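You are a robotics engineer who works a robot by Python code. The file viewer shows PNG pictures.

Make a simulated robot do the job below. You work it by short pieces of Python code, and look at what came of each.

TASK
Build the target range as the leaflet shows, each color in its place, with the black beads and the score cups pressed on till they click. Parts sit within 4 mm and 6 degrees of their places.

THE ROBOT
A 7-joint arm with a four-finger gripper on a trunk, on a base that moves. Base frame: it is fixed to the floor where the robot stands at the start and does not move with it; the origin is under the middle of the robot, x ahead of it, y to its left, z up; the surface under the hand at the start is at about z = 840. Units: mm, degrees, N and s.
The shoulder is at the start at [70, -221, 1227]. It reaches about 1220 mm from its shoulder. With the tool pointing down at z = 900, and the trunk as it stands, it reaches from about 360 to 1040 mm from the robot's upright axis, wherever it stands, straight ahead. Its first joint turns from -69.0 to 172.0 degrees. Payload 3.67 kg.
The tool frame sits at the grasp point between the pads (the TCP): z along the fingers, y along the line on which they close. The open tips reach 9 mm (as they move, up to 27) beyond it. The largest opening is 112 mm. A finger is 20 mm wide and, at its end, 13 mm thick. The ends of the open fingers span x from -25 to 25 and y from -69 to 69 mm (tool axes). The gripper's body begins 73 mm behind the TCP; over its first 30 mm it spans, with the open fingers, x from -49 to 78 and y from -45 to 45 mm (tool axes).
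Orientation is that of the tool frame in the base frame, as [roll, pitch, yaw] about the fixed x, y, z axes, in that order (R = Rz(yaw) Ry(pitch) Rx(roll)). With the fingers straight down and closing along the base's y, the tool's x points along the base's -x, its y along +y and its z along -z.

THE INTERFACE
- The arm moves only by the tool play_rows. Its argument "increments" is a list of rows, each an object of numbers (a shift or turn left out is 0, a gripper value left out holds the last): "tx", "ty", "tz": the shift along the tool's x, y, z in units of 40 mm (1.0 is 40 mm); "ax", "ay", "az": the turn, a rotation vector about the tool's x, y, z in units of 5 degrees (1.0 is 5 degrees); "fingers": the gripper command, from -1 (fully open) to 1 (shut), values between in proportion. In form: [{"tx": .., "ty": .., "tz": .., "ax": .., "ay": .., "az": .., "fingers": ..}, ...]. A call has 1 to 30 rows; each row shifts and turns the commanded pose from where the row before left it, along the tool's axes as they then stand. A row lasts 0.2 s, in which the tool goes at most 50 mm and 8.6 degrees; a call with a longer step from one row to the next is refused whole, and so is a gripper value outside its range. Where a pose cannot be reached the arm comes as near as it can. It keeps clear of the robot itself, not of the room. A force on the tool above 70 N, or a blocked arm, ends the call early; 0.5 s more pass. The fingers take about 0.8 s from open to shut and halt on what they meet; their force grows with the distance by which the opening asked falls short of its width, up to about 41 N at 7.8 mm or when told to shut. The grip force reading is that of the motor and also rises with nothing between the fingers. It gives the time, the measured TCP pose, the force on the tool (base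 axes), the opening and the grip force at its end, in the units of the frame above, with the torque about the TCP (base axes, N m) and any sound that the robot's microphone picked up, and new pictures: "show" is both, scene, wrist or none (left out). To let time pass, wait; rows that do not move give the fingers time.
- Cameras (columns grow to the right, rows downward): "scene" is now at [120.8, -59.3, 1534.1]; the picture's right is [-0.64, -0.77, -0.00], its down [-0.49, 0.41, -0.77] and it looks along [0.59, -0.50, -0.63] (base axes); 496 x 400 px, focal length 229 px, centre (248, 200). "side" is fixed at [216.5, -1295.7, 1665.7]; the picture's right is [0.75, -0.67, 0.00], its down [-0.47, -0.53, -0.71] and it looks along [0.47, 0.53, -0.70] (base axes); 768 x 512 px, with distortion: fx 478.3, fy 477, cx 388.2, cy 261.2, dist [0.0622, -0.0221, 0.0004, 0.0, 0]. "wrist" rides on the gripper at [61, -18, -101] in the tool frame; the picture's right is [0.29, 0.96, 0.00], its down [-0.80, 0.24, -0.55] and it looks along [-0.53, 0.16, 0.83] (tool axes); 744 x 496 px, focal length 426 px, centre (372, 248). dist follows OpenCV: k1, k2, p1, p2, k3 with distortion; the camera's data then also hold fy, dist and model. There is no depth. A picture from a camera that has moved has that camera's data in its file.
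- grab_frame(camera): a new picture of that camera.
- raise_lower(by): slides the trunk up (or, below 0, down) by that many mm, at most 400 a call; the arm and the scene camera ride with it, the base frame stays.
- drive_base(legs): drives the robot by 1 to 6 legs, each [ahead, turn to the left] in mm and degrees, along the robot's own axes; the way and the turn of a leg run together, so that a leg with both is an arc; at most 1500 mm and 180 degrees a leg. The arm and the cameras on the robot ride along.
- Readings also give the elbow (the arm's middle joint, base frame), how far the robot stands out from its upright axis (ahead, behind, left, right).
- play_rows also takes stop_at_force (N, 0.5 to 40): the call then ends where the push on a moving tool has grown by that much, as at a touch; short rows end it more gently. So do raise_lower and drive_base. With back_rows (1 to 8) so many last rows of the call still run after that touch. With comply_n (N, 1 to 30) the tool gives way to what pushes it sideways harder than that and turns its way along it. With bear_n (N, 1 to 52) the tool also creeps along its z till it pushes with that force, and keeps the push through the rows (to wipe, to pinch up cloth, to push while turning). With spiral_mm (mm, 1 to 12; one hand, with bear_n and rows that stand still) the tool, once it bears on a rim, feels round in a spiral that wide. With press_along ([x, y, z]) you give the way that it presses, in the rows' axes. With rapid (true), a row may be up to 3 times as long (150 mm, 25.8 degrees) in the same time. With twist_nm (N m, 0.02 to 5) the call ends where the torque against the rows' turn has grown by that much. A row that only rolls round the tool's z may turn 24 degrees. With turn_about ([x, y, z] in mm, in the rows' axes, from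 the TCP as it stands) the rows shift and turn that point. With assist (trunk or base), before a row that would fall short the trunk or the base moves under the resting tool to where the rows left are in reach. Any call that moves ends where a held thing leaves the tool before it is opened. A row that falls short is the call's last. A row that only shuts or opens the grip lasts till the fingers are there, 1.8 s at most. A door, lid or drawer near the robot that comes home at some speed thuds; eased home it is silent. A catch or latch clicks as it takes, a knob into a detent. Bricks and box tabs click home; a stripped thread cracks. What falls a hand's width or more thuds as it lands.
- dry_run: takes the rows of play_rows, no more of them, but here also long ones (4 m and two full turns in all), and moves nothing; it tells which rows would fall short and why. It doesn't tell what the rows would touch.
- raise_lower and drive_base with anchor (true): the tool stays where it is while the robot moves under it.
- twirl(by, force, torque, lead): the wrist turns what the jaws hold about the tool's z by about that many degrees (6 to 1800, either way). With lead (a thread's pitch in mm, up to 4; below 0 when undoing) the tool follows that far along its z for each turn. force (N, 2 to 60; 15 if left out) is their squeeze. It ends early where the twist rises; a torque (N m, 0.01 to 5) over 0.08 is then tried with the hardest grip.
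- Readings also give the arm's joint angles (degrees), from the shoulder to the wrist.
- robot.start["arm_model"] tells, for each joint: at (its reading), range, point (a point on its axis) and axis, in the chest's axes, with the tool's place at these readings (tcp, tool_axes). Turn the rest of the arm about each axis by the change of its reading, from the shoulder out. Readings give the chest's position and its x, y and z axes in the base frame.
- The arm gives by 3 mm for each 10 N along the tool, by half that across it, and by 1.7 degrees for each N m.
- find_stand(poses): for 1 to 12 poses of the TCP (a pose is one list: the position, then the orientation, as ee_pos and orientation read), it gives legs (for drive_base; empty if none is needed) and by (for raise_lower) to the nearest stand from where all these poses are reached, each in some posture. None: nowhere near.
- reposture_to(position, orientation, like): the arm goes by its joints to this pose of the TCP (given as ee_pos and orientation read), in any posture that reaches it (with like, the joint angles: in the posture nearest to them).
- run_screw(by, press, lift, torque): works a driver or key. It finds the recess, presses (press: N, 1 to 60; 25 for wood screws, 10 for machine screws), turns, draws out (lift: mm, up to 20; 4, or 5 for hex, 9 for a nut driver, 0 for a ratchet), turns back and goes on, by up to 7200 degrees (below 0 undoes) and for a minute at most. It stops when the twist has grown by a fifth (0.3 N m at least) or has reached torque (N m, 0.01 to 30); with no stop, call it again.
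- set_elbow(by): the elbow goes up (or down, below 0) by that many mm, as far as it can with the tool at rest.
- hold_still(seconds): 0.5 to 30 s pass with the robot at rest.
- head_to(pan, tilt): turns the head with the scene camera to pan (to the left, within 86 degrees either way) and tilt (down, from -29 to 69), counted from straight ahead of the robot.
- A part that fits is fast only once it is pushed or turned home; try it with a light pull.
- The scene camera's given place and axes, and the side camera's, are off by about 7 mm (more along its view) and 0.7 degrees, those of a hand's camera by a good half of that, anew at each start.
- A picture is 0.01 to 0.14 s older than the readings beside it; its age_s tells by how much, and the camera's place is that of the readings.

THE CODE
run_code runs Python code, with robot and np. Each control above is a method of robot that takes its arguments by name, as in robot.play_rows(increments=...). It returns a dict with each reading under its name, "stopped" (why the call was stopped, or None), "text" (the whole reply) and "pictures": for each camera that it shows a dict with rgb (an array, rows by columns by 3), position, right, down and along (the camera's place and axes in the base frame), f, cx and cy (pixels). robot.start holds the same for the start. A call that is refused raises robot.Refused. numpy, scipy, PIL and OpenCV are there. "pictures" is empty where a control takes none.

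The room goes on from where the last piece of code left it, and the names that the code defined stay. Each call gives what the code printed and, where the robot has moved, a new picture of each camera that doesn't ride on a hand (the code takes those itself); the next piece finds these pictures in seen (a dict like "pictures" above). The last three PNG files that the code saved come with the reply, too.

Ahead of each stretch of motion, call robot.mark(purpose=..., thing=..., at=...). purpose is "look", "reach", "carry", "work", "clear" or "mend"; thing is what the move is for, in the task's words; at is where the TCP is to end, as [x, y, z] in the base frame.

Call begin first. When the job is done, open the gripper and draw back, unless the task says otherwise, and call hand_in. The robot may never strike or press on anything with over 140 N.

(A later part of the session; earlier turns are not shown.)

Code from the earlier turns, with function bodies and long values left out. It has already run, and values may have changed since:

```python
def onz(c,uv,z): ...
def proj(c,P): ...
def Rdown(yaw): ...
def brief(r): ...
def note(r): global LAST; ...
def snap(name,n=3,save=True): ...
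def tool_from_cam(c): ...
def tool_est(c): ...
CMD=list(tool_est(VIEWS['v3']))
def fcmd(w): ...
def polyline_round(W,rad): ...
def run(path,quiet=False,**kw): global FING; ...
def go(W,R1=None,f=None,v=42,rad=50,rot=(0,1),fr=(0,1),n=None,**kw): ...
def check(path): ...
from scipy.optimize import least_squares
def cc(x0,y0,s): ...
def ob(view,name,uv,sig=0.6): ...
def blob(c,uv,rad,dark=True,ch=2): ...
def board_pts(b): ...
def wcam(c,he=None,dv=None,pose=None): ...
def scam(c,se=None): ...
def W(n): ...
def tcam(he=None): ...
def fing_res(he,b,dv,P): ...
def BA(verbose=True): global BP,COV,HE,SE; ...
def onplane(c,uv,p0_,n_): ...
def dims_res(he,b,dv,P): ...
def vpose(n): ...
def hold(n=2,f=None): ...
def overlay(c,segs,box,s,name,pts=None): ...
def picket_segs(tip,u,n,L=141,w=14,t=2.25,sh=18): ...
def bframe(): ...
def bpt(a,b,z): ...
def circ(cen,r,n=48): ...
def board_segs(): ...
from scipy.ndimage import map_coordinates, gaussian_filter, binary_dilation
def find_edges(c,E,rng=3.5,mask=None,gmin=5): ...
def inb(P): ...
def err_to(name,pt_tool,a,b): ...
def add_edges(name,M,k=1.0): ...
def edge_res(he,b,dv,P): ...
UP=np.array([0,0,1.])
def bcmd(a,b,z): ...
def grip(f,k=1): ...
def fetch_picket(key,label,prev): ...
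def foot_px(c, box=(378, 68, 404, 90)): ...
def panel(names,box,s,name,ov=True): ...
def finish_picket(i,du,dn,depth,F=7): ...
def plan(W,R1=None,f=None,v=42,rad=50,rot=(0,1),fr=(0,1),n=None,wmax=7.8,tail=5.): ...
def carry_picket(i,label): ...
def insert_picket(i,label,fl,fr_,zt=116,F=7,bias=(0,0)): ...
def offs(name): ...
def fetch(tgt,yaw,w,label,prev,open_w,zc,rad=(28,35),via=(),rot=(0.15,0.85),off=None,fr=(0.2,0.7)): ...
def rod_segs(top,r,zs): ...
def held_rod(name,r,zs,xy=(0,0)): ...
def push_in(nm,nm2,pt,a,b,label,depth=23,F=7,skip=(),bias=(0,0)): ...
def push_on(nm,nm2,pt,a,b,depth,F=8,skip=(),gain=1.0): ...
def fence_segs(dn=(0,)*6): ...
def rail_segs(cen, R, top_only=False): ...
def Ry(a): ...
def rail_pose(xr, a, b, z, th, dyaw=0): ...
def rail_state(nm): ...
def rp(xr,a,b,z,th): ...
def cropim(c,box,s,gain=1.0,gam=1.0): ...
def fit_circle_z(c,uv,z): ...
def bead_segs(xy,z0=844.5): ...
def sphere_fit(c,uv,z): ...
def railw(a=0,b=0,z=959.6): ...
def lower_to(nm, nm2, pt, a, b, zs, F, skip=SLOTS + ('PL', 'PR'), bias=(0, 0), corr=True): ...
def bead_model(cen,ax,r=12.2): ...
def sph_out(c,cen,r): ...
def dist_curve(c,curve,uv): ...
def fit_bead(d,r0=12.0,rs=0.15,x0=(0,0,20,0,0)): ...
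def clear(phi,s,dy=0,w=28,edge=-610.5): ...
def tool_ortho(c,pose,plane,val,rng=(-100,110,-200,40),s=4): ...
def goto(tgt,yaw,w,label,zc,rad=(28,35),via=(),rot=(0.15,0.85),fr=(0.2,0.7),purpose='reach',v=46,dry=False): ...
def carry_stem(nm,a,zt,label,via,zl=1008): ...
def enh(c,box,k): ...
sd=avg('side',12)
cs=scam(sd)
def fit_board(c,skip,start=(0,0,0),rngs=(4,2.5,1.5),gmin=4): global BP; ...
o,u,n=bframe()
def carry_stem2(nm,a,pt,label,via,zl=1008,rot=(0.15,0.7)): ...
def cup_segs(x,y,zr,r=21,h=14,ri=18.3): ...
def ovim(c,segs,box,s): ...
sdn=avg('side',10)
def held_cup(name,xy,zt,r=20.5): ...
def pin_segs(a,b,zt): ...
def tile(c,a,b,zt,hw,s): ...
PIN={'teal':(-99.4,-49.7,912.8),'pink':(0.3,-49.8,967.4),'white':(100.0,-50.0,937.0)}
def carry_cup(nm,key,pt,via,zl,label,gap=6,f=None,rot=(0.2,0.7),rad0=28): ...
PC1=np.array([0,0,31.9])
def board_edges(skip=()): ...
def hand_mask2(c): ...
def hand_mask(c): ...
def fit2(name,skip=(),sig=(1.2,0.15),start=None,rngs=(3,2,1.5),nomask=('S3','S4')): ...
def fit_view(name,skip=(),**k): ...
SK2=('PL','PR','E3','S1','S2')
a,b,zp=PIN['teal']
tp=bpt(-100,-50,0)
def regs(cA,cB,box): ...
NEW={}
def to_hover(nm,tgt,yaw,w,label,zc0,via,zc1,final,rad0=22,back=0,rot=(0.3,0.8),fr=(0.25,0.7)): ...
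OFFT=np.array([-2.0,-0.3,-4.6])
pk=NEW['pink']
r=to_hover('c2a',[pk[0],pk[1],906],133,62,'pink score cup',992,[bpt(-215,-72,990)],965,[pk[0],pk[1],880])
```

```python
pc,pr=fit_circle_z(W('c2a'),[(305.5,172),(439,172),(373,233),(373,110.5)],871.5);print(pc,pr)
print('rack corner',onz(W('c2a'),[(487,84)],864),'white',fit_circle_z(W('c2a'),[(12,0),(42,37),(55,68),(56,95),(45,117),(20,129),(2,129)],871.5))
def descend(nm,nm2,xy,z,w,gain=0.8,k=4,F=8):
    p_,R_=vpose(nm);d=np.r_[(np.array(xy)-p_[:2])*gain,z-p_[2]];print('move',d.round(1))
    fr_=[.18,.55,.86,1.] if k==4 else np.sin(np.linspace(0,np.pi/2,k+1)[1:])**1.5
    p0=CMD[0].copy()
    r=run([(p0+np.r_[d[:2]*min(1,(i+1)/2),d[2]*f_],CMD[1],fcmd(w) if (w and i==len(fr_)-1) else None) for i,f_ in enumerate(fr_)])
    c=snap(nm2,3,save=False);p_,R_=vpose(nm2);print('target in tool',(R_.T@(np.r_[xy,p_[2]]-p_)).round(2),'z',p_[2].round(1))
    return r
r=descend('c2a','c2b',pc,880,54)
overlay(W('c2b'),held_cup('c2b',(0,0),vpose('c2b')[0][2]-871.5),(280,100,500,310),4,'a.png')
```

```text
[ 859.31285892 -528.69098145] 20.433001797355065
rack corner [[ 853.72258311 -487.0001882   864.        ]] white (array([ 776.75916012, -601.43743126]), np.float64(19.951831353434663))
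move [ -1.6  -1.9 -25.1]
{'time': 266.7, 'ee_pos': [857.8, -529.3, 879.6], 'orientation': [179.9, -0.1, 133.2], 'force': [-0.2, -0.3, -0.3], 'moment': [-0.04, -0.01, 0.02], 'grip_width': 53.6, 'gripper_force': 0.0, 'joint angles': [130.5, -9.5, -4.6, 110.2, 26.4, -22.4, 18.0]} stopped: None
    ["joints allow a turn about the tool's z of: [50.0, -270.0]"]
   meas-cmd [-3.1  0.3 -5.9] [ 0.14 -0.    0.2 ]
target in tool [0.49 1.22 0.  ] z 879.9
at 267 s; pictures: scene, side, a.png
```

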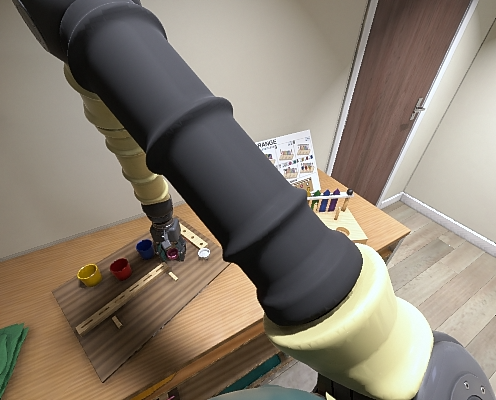

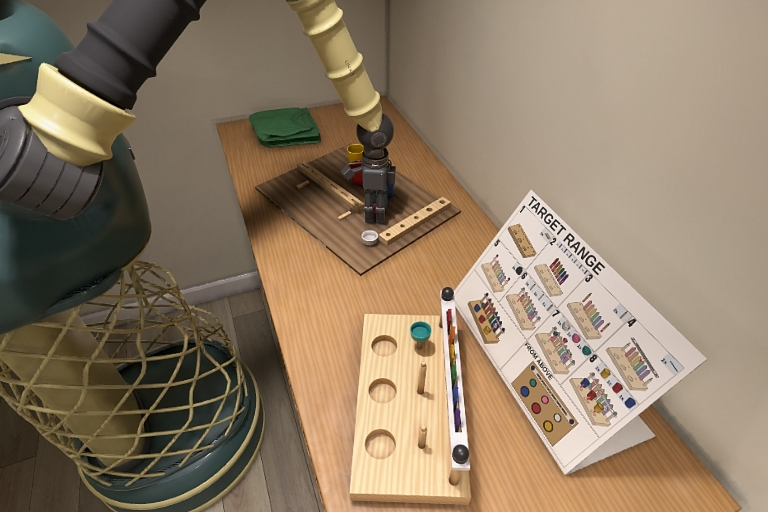

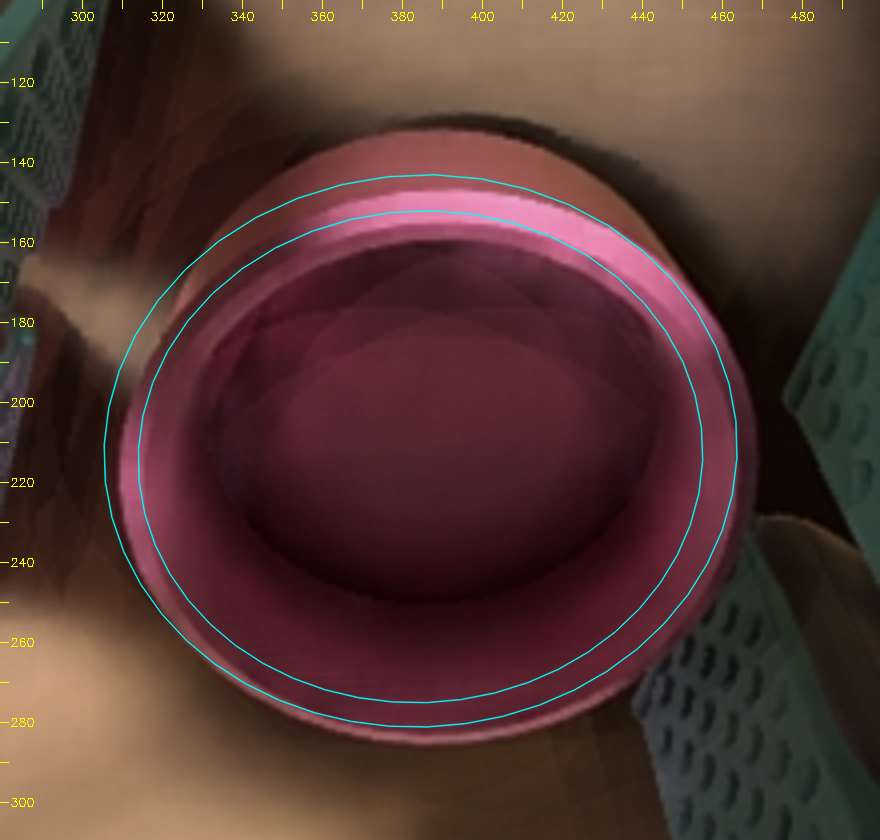

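```python
r=grip(fcmd(30.5));brief(r)
c=snap('c2g',3,save=False);p_,R_=vpose('c2g');print(p_)
overlay(W('c2g'),held_cup('c2g',(0,0),p_[2]-871.5),(280,100,500,310),4,'b.png')
assert 36<r['grip_width']<41
PC2=np.array([0,0,p_[2]-847.8])
OFFZ=-5.8;OFFB=[0.8,0.3]
SKH=('PL','PR','E3')
carry_cup('c2h','pink',PC2,[bpt(-200,-75,1025)],960,'pink score cup')
```

```text
{'time': 267.6, 'ee_pos': [858.5, -529.4, 880.1], 'orientation': [179.9, -0.1, 133.2], 'force': [-0.4, -0.2, 0.5], 'moment': [-0.01, 0.02, 0.01], 'grip_width': 38.3, 'gripper_force': 36.5, 'joint angles': [130.6, -9.5, -4.6, 110.3, 26.4, -22.4, 18.0]} stopped: None
    ['mean force: [-0.06, 0.02, 0.11]', "joints allow a turn about the tool's z of: [50.0, -270.0]"]
[ 858.51861174 -529.22137649  879.77188389]
20 every row is in reach [[-541.0, -155.0, 892.0], [-541.0, -155.0, 913.0], [-538.0, -154.0, 948.0], [-504.0, -147.0, 967.0], [-464.0, -137.0, 975.0], [-424.0, -128.0, 982.0], [-384.0, -118.0, 990.0], [-344.0, -109.0, 998.0], [-304.0, -99.0, 1005.0], [-264.0, -90.0, 1013.0], [-224.0, -81.0, 1020.0], [-183.0, -74.0, 1026.0], [-142.0, -68.0, 1030.0], [-101.0, -63.0, 1034.0], [-59.0, -57.0, 1038.0], [-24.0, -53.0, 1041.0], [-3.0, -50.0, 1034.0], [-0.0, -50.0, 1019.0], [-0.0, -50.0, 1012.0], [-0.0, -50.0, 1011.0]]
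{'time': 272.5, 'ee_pos': [568.1, -997.0, 1006.9], 'orientation': [-179.9, 0.0, 136.9], 'force': [0.6, 0.4, 0.0], 'moment': [0.02, -0.03, -0.01], 'grip_width': 38.3, 'gripper_force': 35.6, 'joint angles': [153.8, 27.3, -43.8, 111.5, 1.0, -31.4, -16.3]} stopped: None
    ["joints allow a turn about the tool's z of: [240.0, -190.0]"]
   meas-cmd [-0.5 -0.9 -4.3] [-0.07  0.07 -0.03]
c2h dv [ 0.04  0.74 -0.26  0.02  0.01  0.06] {'CL': (26, -0.06, 0.16), 'E0': (14, 0.02, 0.07), 'E2': (1, 0.22, 0.0), 'HL': (4, -0.63, 0.33), 'HM': (10, -0.03, 0.39), 'HR': (8, -0.28, 0.08), 'S6': (13, 0.15, 0.08)}
tool in board [  -0.44  -50.28 1006.71] cmd [  -0.5   -50.1  1011.17] (array([0.7170432 , 0.45030384]), np.float64(101.95303703577395))
at 273 s; pictures: scene, side, b.png, a.png
```

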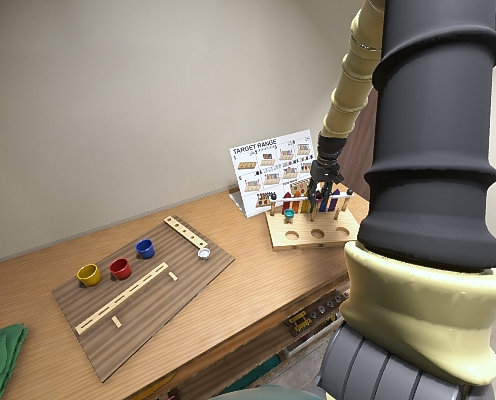

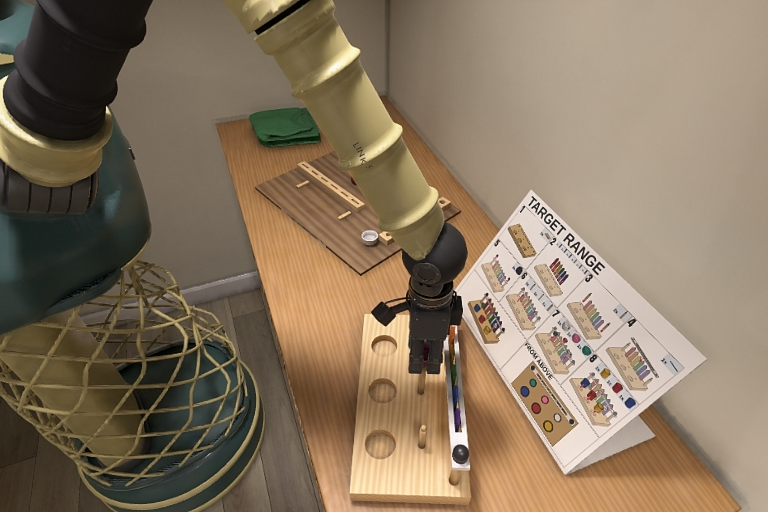

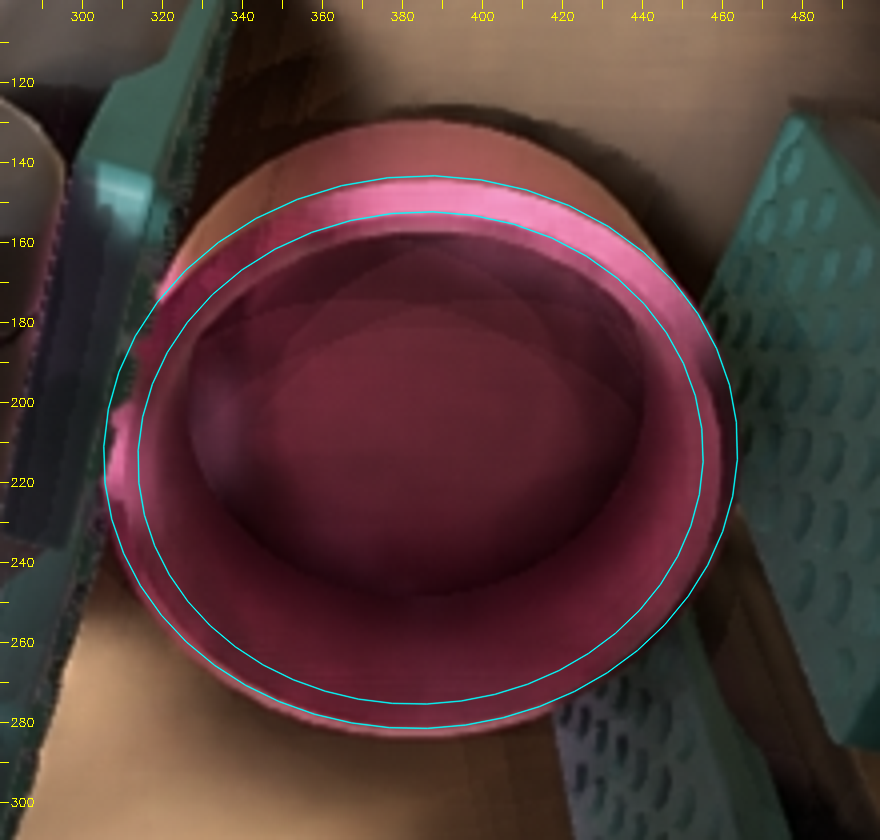

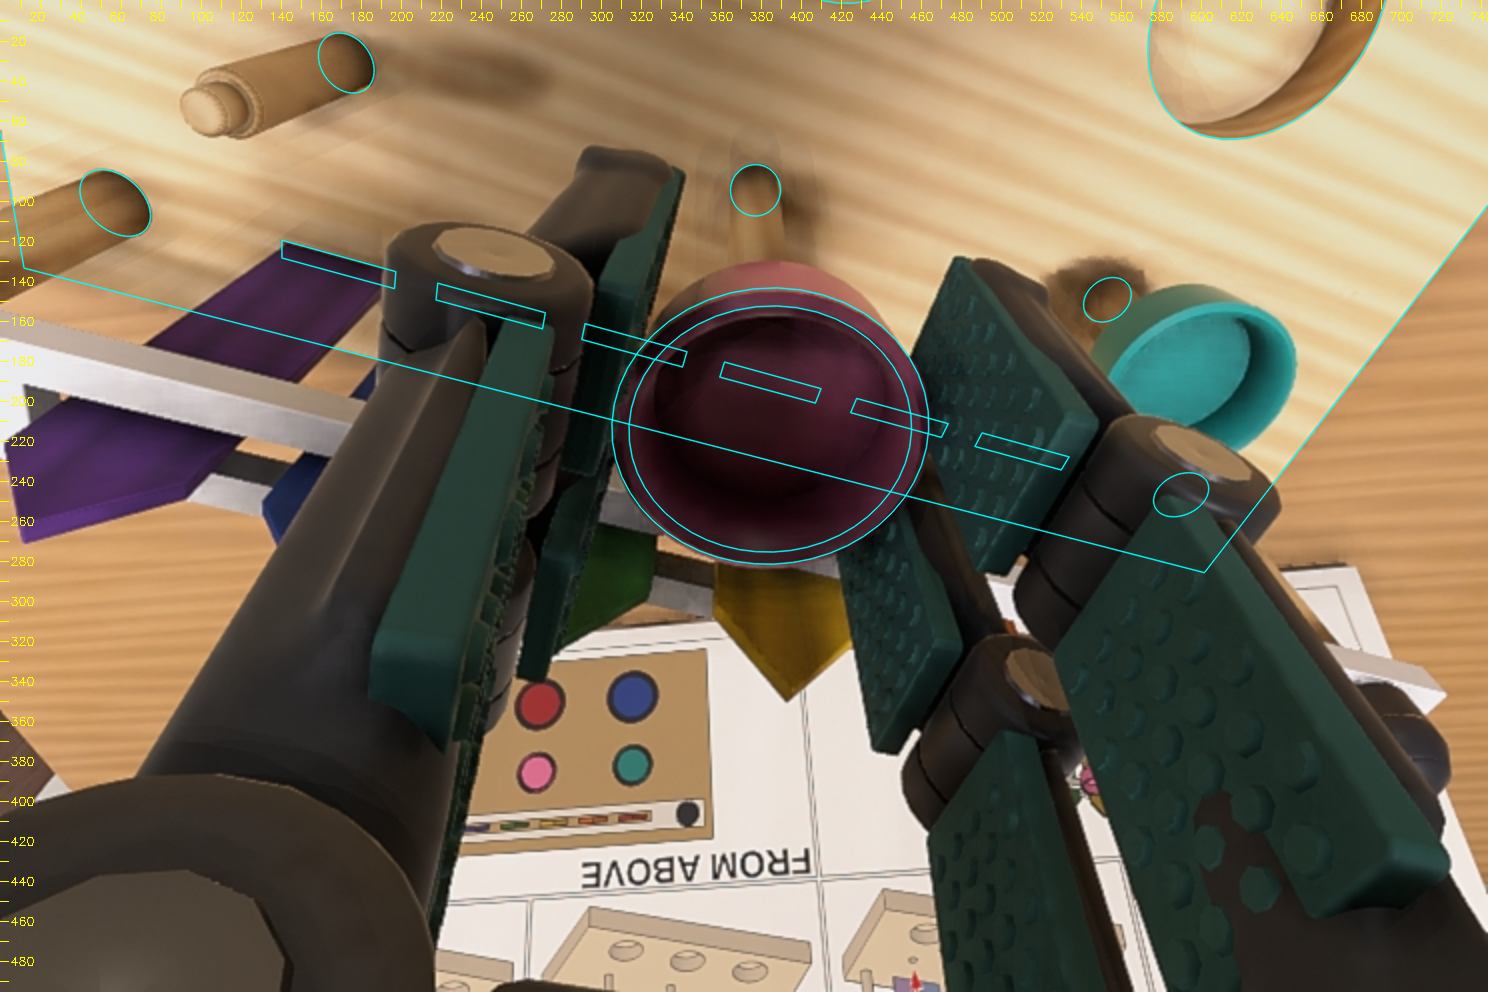

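```python
PC2=np.array([-0.35,0,32.0]);a,b,zp=PIN['pink']
r=lower_to('c2h','c2i',PC2,a,b,[zp+4.5,zp+1.8],6,skip=SKH,bias=(-0.2,0))
e,h=err_to('c2i',PC2,a,b);print(e)
if np.hypot(*e)<1.5 and not r['stopped']:
    robot.mark(purpose='work',thing='pink score cup',at=bpt(a,b,zp+32-8).round(1).tolist())
    r=lower_to('c2i','c2j',PC2,a,b,[zp+0.8,zp-1.5,zp-4.5,zp-7.5,zp-10,zp-12],8,skip=SKH,bias=-0.15*e)
    overlay(W('c2j'),board_segs()+held_cup('c2j',(-0.35,0),8.3),(280,60,500,310),4,'b.png')
```

```text
err [0.72 0.1 ] z 974.7
{'time': 273.4, 'ee_pos': [568.1, -996.8, 1001.4], 'orientation': [180.0, 0.0, 136.9], 'force': [-0.8, 0.4, 0.8], 'moment': [-0.01, 0.0, -0.03], 'grip_width': 38.3, 'gripper_force': 35.4, 'joint angles': [153.4, 27.6, -43.6, 111.4, 1.0, -31.0, -16.3]} stopped: None
    ["joints allow a turn about the tool's z of: [240.0, -190.0]"]
   meas-cmd [-0.2 -0.3 -4.3] [-0.    0.   -0.03]
c2i dv [ 1.04 -0.26  0.83  0.01 -0.01  0.07] {'CL': (24, -0.12, 0.18), 'E0': (13, -0.01, 0.06), 'HL': (5, -0.62, 0.34), 'HM': (10, -0.06, 0.5), 'HR': (8, -0.21, 0.16), 'S6': (13, 0.12, 0.14)}
point in board [ -0.56 -49.3  969.79] tool-cmd [-0.57  0.34 -3.86]
[ 0.86192372 -0.49744888]
err [ 0.86 -0.5 ] z 969.8
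{'time': 275.4, 'ee_pos': [567.2, -996.6, 989.9], 'orientation': [179.7, 0.4, 136.9], 'force': [1.0, 0.6, 2.3], 'moment': [0.0, -0.09, 0.03], 'grip_width': 38.3, 'gripper_force': 35.2, 'joint angles': [153.0, 28.6, -43.3, 111.7, 1.0, -29.4, -16.5]} stopped: stopped in row 6: the force on the tool changed by as much as was asked; the commanded pose now lies on the row's line, as far along as the tool got
    ["joints allow a turn about the tool's z of: [240.0, -190.0]", 'heard: snap', "stopped in row 6: the force on the tool changed by as much as was asked; the commanded pose now lies on the row's line, as far along as the tool got"]
   meas-cmd [-0.3  0.2 -1.4] [-0.05 -0.5  -0.03]
c2j dv [0.52 0.49 0.38 0.01 0.01 0.11] {'CL': (26, -0.11, 0.16), 'E0': (15, 0.01, 0.07), 'HL': (6, -0.36, 0.39), 'HM': (10, -0.03, 0.45), 'HR': (9, -0.26, 0.33), 'S6': (14, 0.1, 0.1)}
point in board [ -0.03 -50.34 958.05] tool-cmd [-0.64 -0.5  -3.86]
at 275 s; pictures: scene, side, c2i.png, c2j.png, b.png
```

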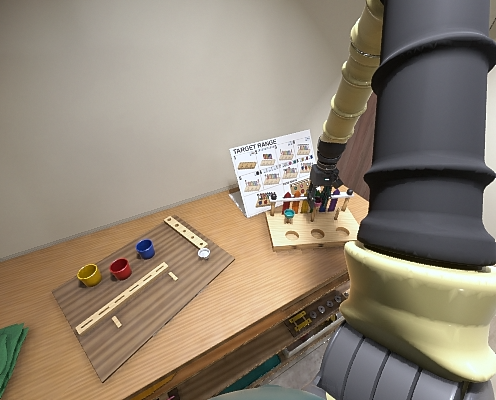

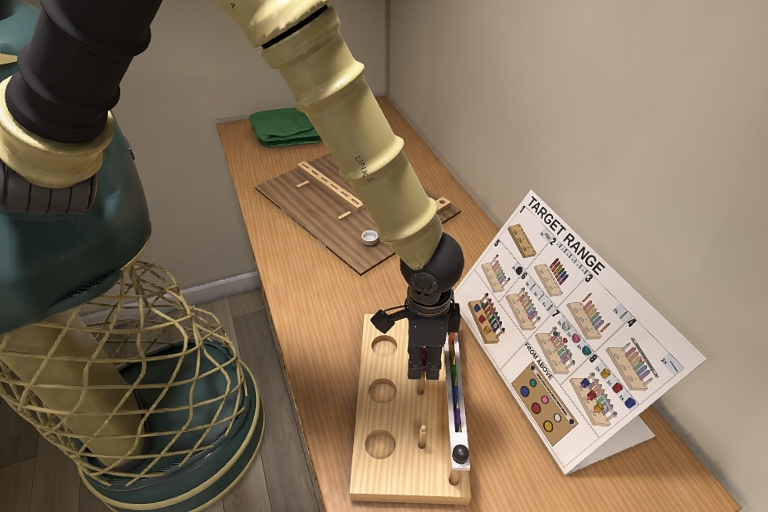

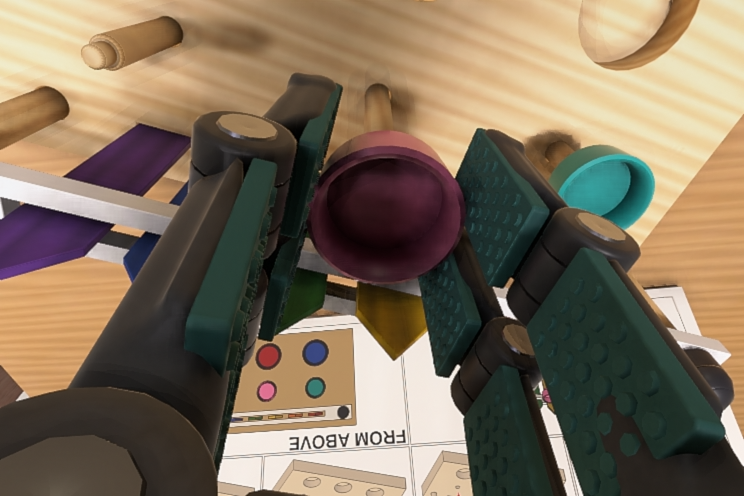

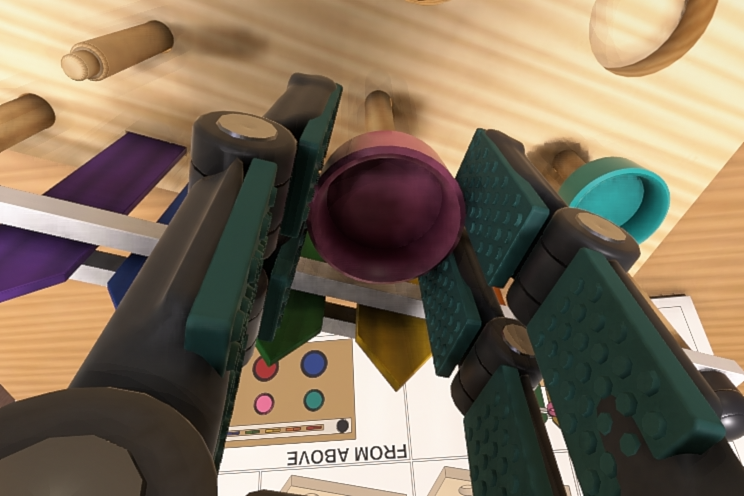

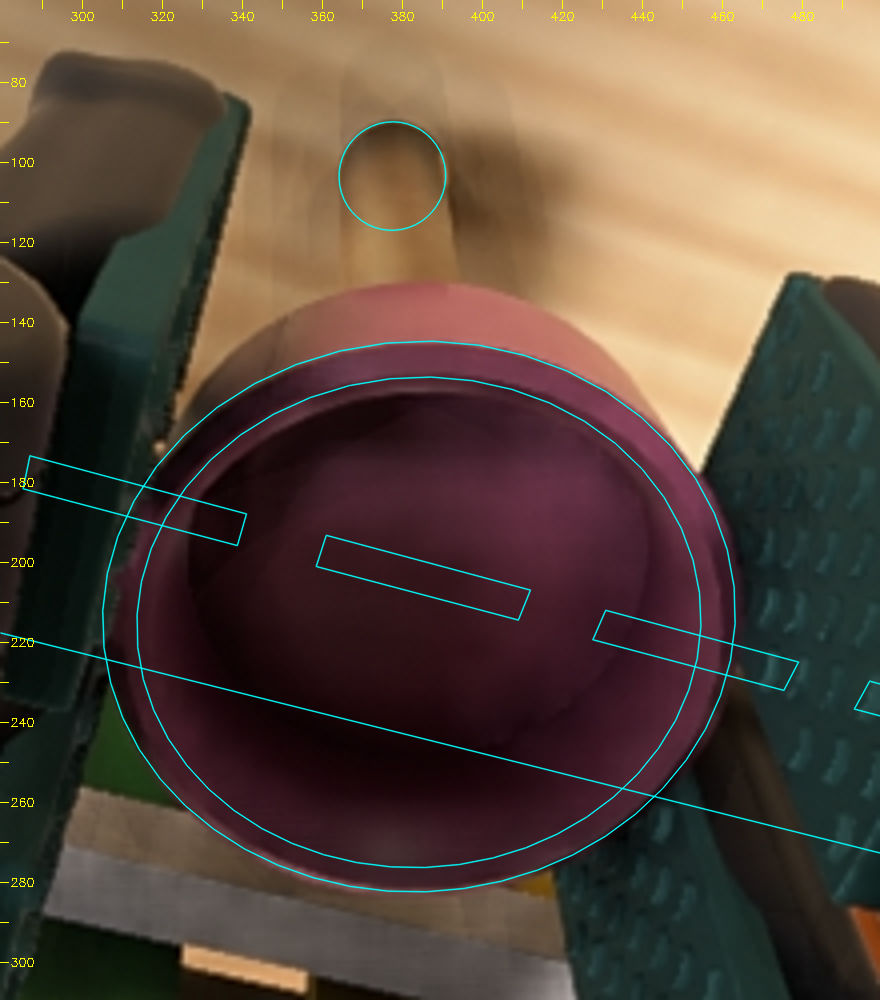

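```python
robot.mark(purpose='clear',thing='pink score cup',at=np.round(vpose('c2j')[0],1).tolist())
r=grip(fcmd(62));brief(r)
assert 'pop' not in r['text']
c=snap('c2o',save=False)
OFFT=np.array([-1.2,0.6,-4.6])
wk=np.array([776.9,-601.7])
r=to_hover('c3a',[wk[0],wk[1],906],150,None,'white score cup',1045,[bpt(-200,-85,1030)],965,[wk[0],wk[1],880],rad0=20)
overlay(W('c3a'),cup_segs(wk[0],wk[1],871.5,20.5)[:2],(0,0,744,496),2,'a.png')
```

```text
{'time': 276.1, 'ee_pos': [565.7, -996.5, 988.3], 'orientation': [179.8, -0.1, 136.9], 'force': [-0.6, -0.4, 0.7], 'moment': [0.02, 0.0, 0.01], 'grip_width': 62.0, 'gripper_force': 0.3, 'joint angles': [152.8, 28.6, -43.3, 111.4, 1.0, -30.0, -16.5]} stopped: None
    ['mean force: [0.26, -0.09, 0.51]', "joints allow a turn about the tool's z of: [240.0, -190.0]"]
17 every row is in reach [[1.0, -50.0, 1001.0], [1.0, -50.0, 1023.0], [-22.0, -54.0, 1043.0], [-65.0, -62.0, 1040.0], [-108.0, -69.0, 1037.0], [-150.0, -77.0, 1033.0], [-193.0, -86.0, 1028.0], [-234.0, -98.0, 1020.0], [-274.0, -111.0, 1009.0], [-314.0, -125.0, 998.0], [-354.0, -139.0, 987.0], [-394.0, -153.0, 975.0], [-425.0, -164.0, 959.0], [-431.0, -166.0, 935.0], [-431.0, -166.0, 919.0], [-431.0, -166.0, 912.0], [-431.0, -166.0, 911.0]]
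{'time': 279.8, 'ee_pos': [776.3, -603.0, 906.9], 'orientation': [179.8, 0.0, 150.2], 'force': [0.1, 0.5, -0.5], 'moment': [0.0, 0.04, 0.01], 'grip_width': 62.0, 'gripper_force': 0.0, 'joint angles': [136.5, 1.2, -6.7, 120.5, 13.9, -16.6, 2.3]} stopped: None
    ["joints allow a turn about the tool's z of: [110.0, -250.0]"]
   meas-cmd [-1.8 -0.7 -3.7] [ 0.17 -0.1   0.2 ]
[ 776.19755125 -603.27463295  906.6164624 ] [-1.90244875 -0.97463295 -3.9835376 ]
at 280 s; pictures: scene, side, a.png
```

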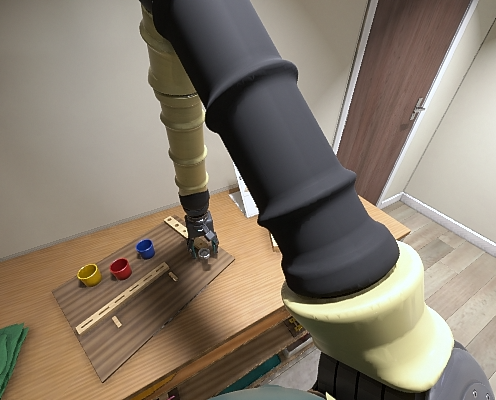

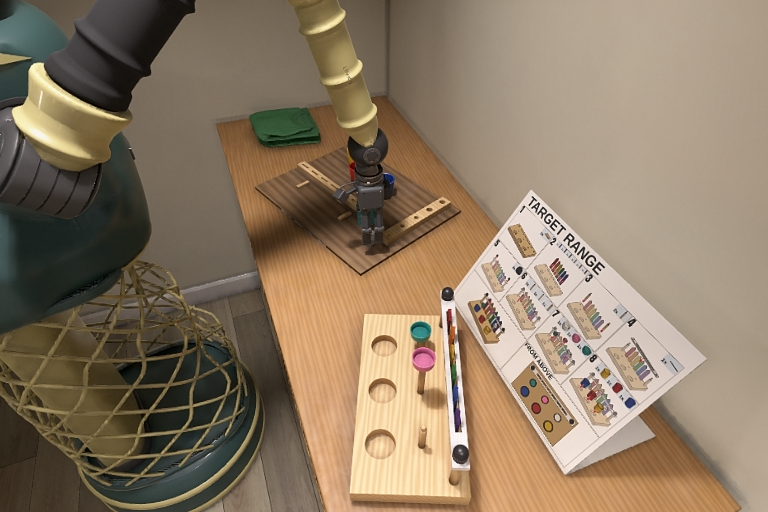

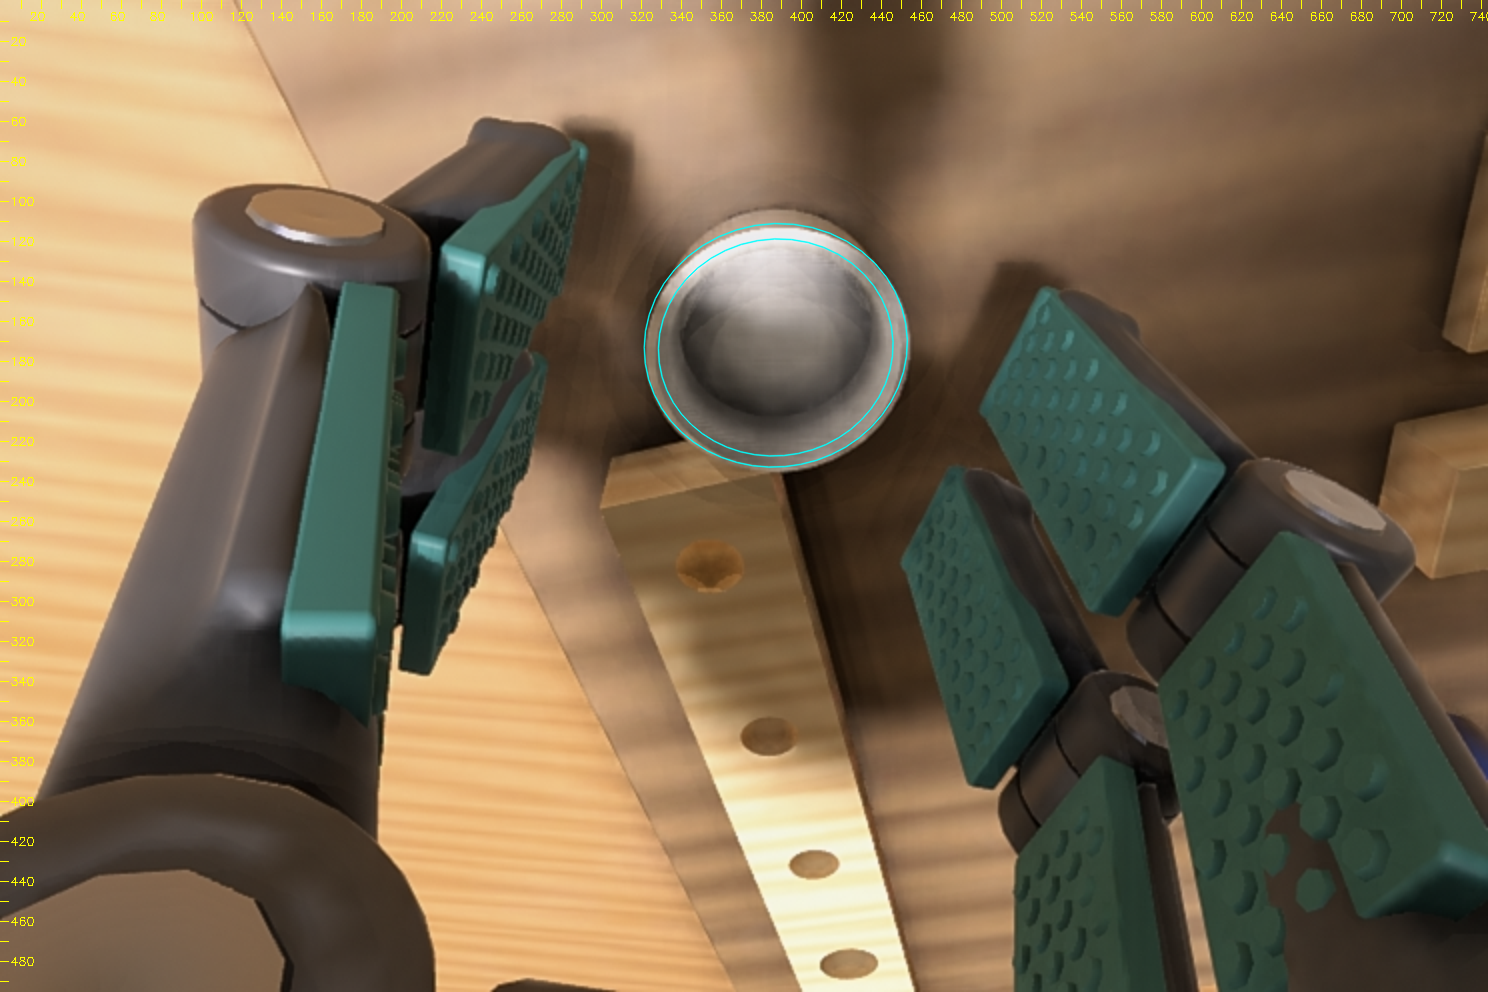

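```python
wc,wr=fit_circle_z(W('c3a'),[(322,174),(454.5,174),(388,235),(388,112.7)],871.5);print(wc,wr)
r=descend('c3a','c3b',wc,880,54,gain=1.0)
p_,R_=vpose('c3b');e=R_.T@(np.r_[wc,p_[2]]-p_)
overlay(W('c3b'),held_cup('c3b',(0,0),p_[2]-871.5),(280,100,500,310),4,'a.png')
if abs(e[0])<2 and abs(e[1])<2.5:
    r=grip(fcmd(30.5));brief(r)
    c=snap('c3g',3,save=False);p_,R_=vpose('c3g');print(p_)
    overlay(W('c3g'),held_cup('c3g',(0,0),p_[2]-871.5),(280,100,500,310),4,'b.png')
```

```text
[ 777.54046969 -601.56231733] 20.696194392653396
move [  1.3   1.7 -26.6]
{'time': 281.1, 'ee_pos': [776.4, -602.0, 880.5], 'orientation': [179.8, 0.0, 150.2], 'force': [-0.6, 1.0, -0.2], 'moment': [-0.02, -0.02, -0.02], 'grip_width': 54.0, 'gripper_force': 0.2, 'joint angles': [133.6, 1.7, -6.0, 119.8, 14.1, -14.3, 2.3]} stopped: None
    ["joints allow a turn about the tool's z of: [130.0, -250.0]"]
   meas-cmd [-3.  -1.4 -3.5] [ 0.17 -0.1   0.2 ]
target in tool [-1.11  0.57  0.  ] z 880.8
{'time': 282.2, 'ee_pos': [776.6, -602.5, 880.4], 'orientation': [179.7, 0.0, 150.2], 'force': [-0.3, 0.3, 1.6], 'moment': [0.03, 0.01, -0.01], 'grip_width': 38.3, 'gripper_force': 32.1, 'joint angles': [133.6, 1.7, -6.1, 119.7, 14.1, -14.4, 2.3]} stopped: None
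    ['mean force: [-0.04, 0.21, 0.46]', "joints allow a turn about the tool's z of: [130.0, -250.0]"]
[ 776.59809316 -601.75272998  879.8187678 ]
at 282 s; pictures: scene, side, a.png, b.png
```

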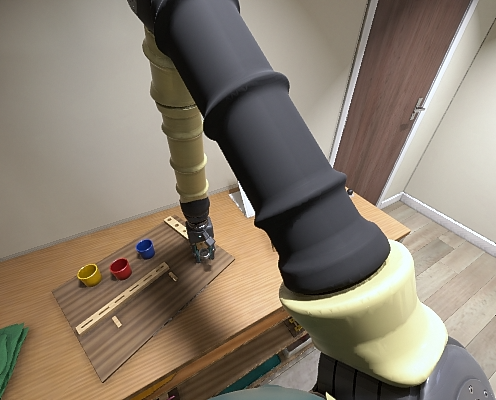

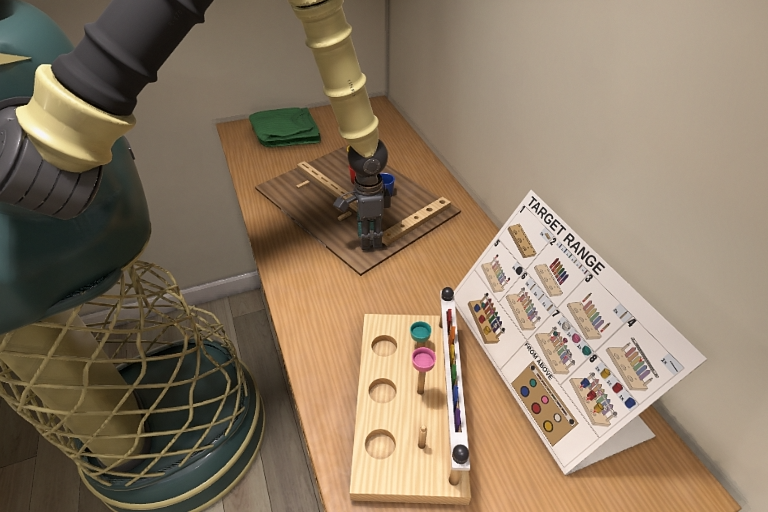

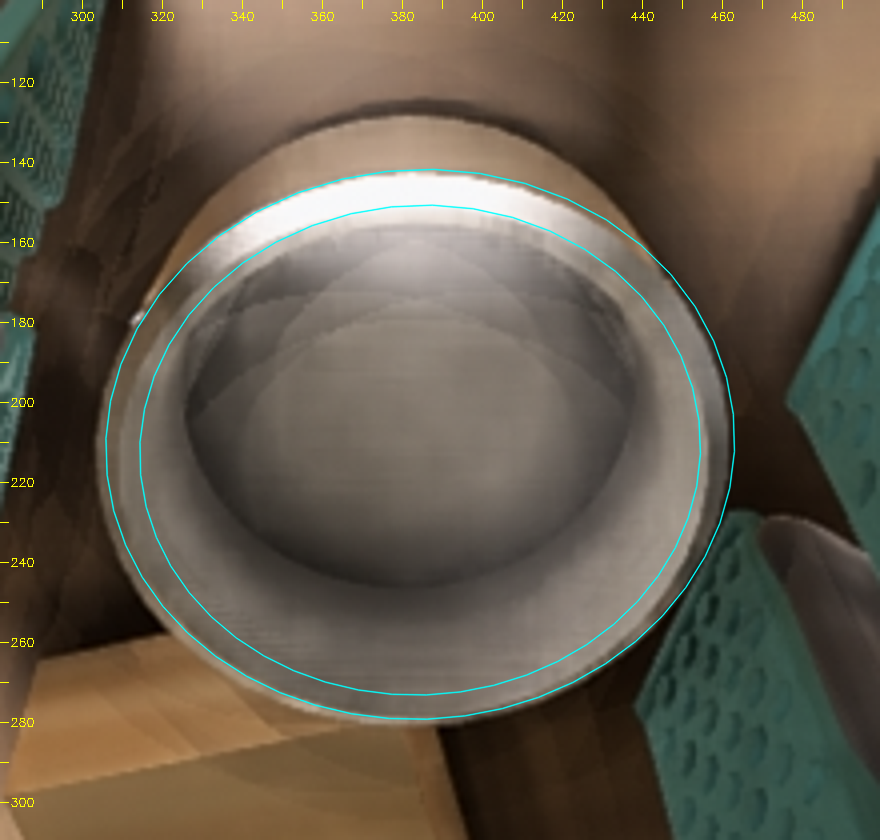

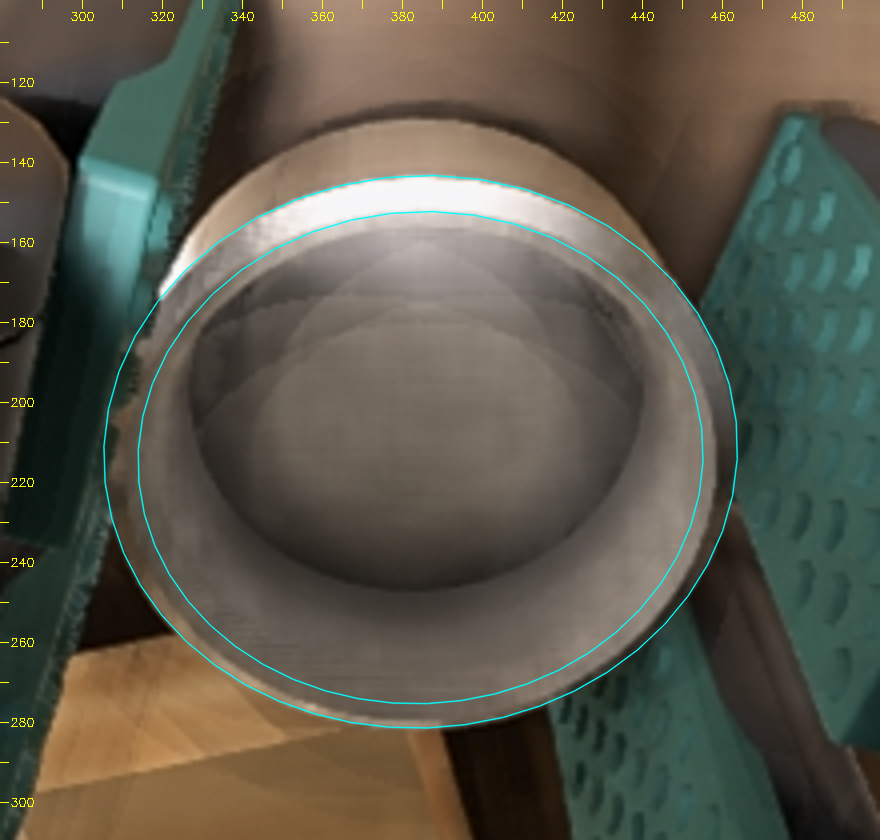

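```python
PC3=np.array([0,0,32.0]);OFFZ=-4.6;OFFB=[0.8,0.5]
carry_cup('c3h','white',PC3,[bpt(-190,-135,995),bpt(62,-118,1020)],950,'white score cup',rot=(0.15,0.6))
```

```text
20 every row is in reach [[-433.0, -166.0, 891.0], [-433.0, -166.0, 912.0], [-425.0, -165.0, 945.0], [-386.0, -160.0, 959.0], [-345.0, -155.0, 966.0], [-304.0, -150.0, 974.0], [-263.0, -144.0, 982.0], [-221.0, -139.0, 989.0], [-180.0, -135.0, 995.0], [-138.0, -132.0, 1000.0], [-96.0, -129.0, 1004.0], [-54.0, -126.0, 1009.0], [-12.0, -123.0, 1013.0], [30.0, -117.0, 1016.0], [68.0, -99.0, 1017.0], [88.0, -70.0, 1014.0], [98.0, -52.0, 1003.0], [99.0, -50.0, 988.0], [99.0, -50.0, 981.0], [99.0, -50.0, 980.0]]
{'time': 287.1, 'ee_pos': [499.5, -1070.0, 975.2], 'orientation': [180.0, 0.1, 137.2], 'force': [-0.8, -0.6, -0.6], 'moment': [-0.05, -0.01, 0.04], 'grip_width': 38.3, 'gripper_force': 31.7, 'joint angles': [155.8, 35.7, -50.1, 106.3, -2.8, -31.4, -21.8]} stopped: None
    ["joints allow a turn about the tool's z of: [250.0, -170.0]"]
   meas-cmd [-0.7 -1.4 -4.4] [-0.07 -0.07  0.27]
c3h dv [ 0.37  0.45 -0.3  -0.05  0.06  0.04] {'CM': (25, -0.06, 0.19), 'CR': (4, -0.24, 0.17), 'E2': (14, -0.05, 0.11), 'HM': (9, -0.07, 0.31), 'HR': (8, -0.25, 0.2), 'S2': (6, 0.09, 0.43)}
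tool in board [100.   -49.98 975.03] cmd [ 99.2 -50.5 979.6] (array([-0.02460682, -0.08528668]), np.float64(70.24555398259929))
at 287 s; pictures: scene, side, a.png
```

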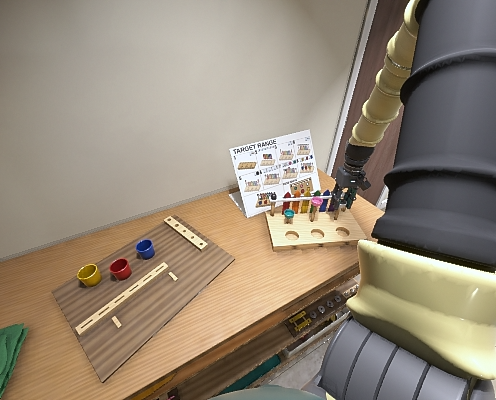

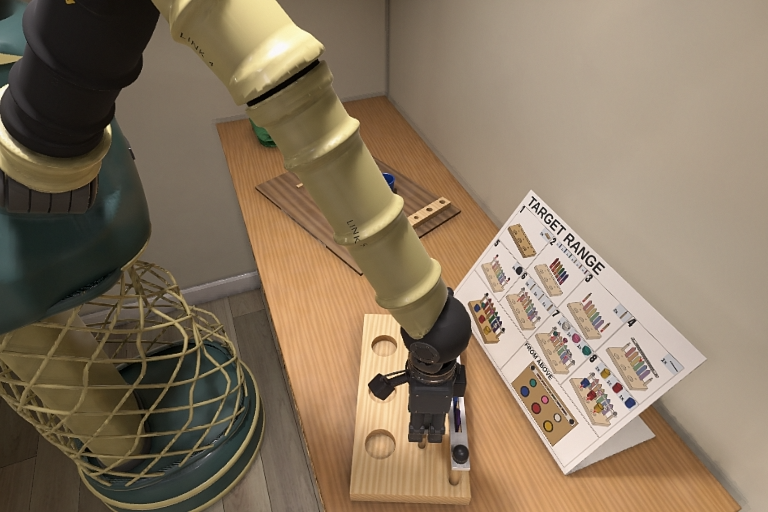

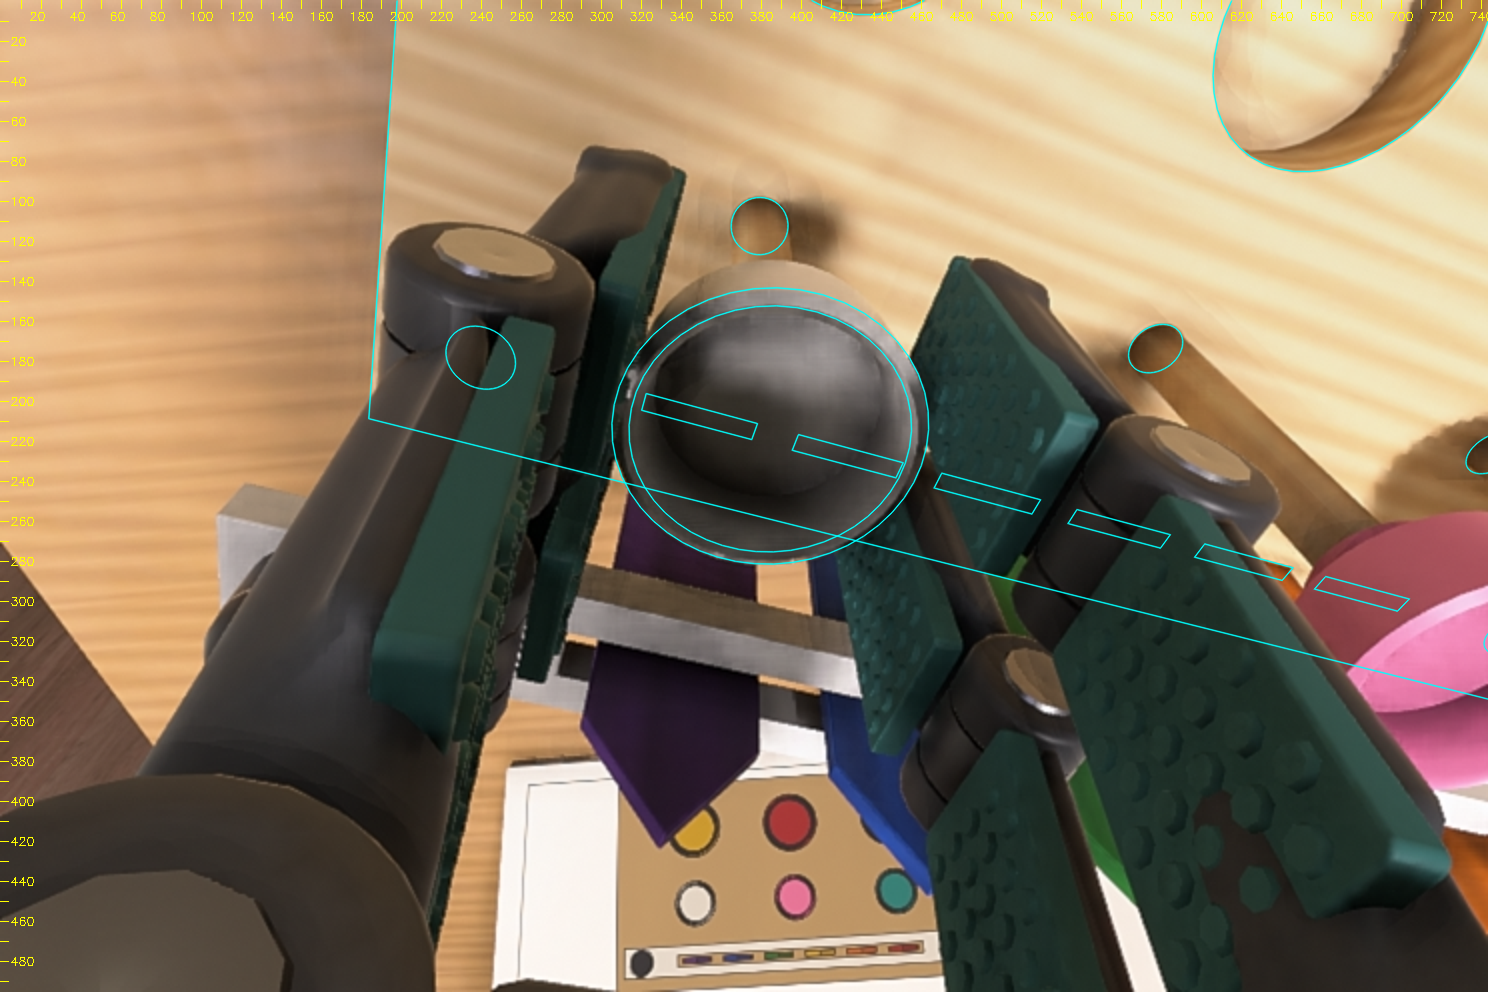

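```python
a,b,zp=PIN['white']
r=lower_to('c3h','c3i',PC3,a,b,[zp+4,zp+1.8],6,skip=SKH)
e,h=err_to('c3i',PC3,a,b);print(e)
if np.hypot(*e)<1.6 and not r['stopped']:
    robot.mark(purpose='work',thing='white score cup',at=bpt(a,b,zp+32-8).round(1).tolist())
    r=lower_to('c3i','c3j',PC3,a,b,[zp+0.8,zp-1.5,zp-4.5,zp-7.5,zp-10,zp-12],8,skip=SKH,bias=-0.15*e)
    overlay(W('c3j'),board_segs()+held_cup('c3j',(0,0),8.3),(280,60,500,310),4,'b.png')
```

```text
err [-0.02 -0.09] z 943.0
{'time': 287.8, 'ee_pos': [500.7, -1070.4, 973.4], 'orientation': [179.9, 0.1, 137.2], 'force': [-0.3, 0.7, -0.4], 'moment': [0.02, 0.01, -0.01], 'grip_width': 38.3, 'gripper_force': 32.1, 'joint angles': [155.5, 35.8, -49.9, 106.3, -2.8, -31.2, -21.8]} stopped: None
    ["joints allow a turn about the tool's z of: [250.0, -170.0]"]
   meas-cmd [ 0.5 -1.8 -2. ] [ 0.01 -0.14  0.27]
c3i dv [ 0.03  0.8  -0.63 -0.02  0.1   0.12] {'CM': (24, -0.05, 0.18), 'CR': (4, -0.2, 0.13), 'E2': (15, -0.03, 0.23), 'HM': (9, -0.14, 0.31), 'HR': (8, -0.17, 0.12), 'S2': (5, 0.14, 0.14)}
point in board [ 98.96 -49.64 940.5 ] tool-cmd [-0.25  0.94 -2.87]
[ 1.0434166  -0.36412504]
err [ 1.04 -0.36] z 940.5
{'time': 289.7, 'ee_pos': [499.4, -1070.2, 962.6], 'orientation': [180.0, 0.1, 137.2], 'force': [0.4, 0.6, 2.4], 'moment': [-0.05, 0.08, 0.0], 'grip_width': 38.3, 'gripper_force': 32.2, 'joint angles': [154.6, 36.7, -49.5, 106.0, -2.8, -30.4, -21.8]} stopped: stopped in row 6: the force on the tool changed by as much as was asked; the commanded pose now lies on the row's line, as far along as the tool got
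    ["joints allow a turn about the tool's z of: [250.0, -180.0]", 'heard: snap', "stopped in row 6: the force on the tool changed by as much as was asked; the commanded pose now lies on the row's line, as far along as the tool got"]
   meas-cmd [ 0.1 -1.2  2.7] [-0.07 -0.07  0.27]
c3j dv [ 0.85 -0.15 -0.45  0.03  0.09  0.07] {'CM': (21, -0.06, 0.2), 'CR': (4, -0.2, 0.14), 'E2': (15, 0.03, 0.16), 'HM': (9, -0.1, 0.33), 'HR': (10, -0.12, 0.25), 'S2': (7, 0.11, 0.42)}
point in board [ 99.84 -49.08 929.58] tool-cmd [-0.26  1.82 -2.87]
at 290 s; pictures: scene, side, c3i.png, c3j.png, b.png
```

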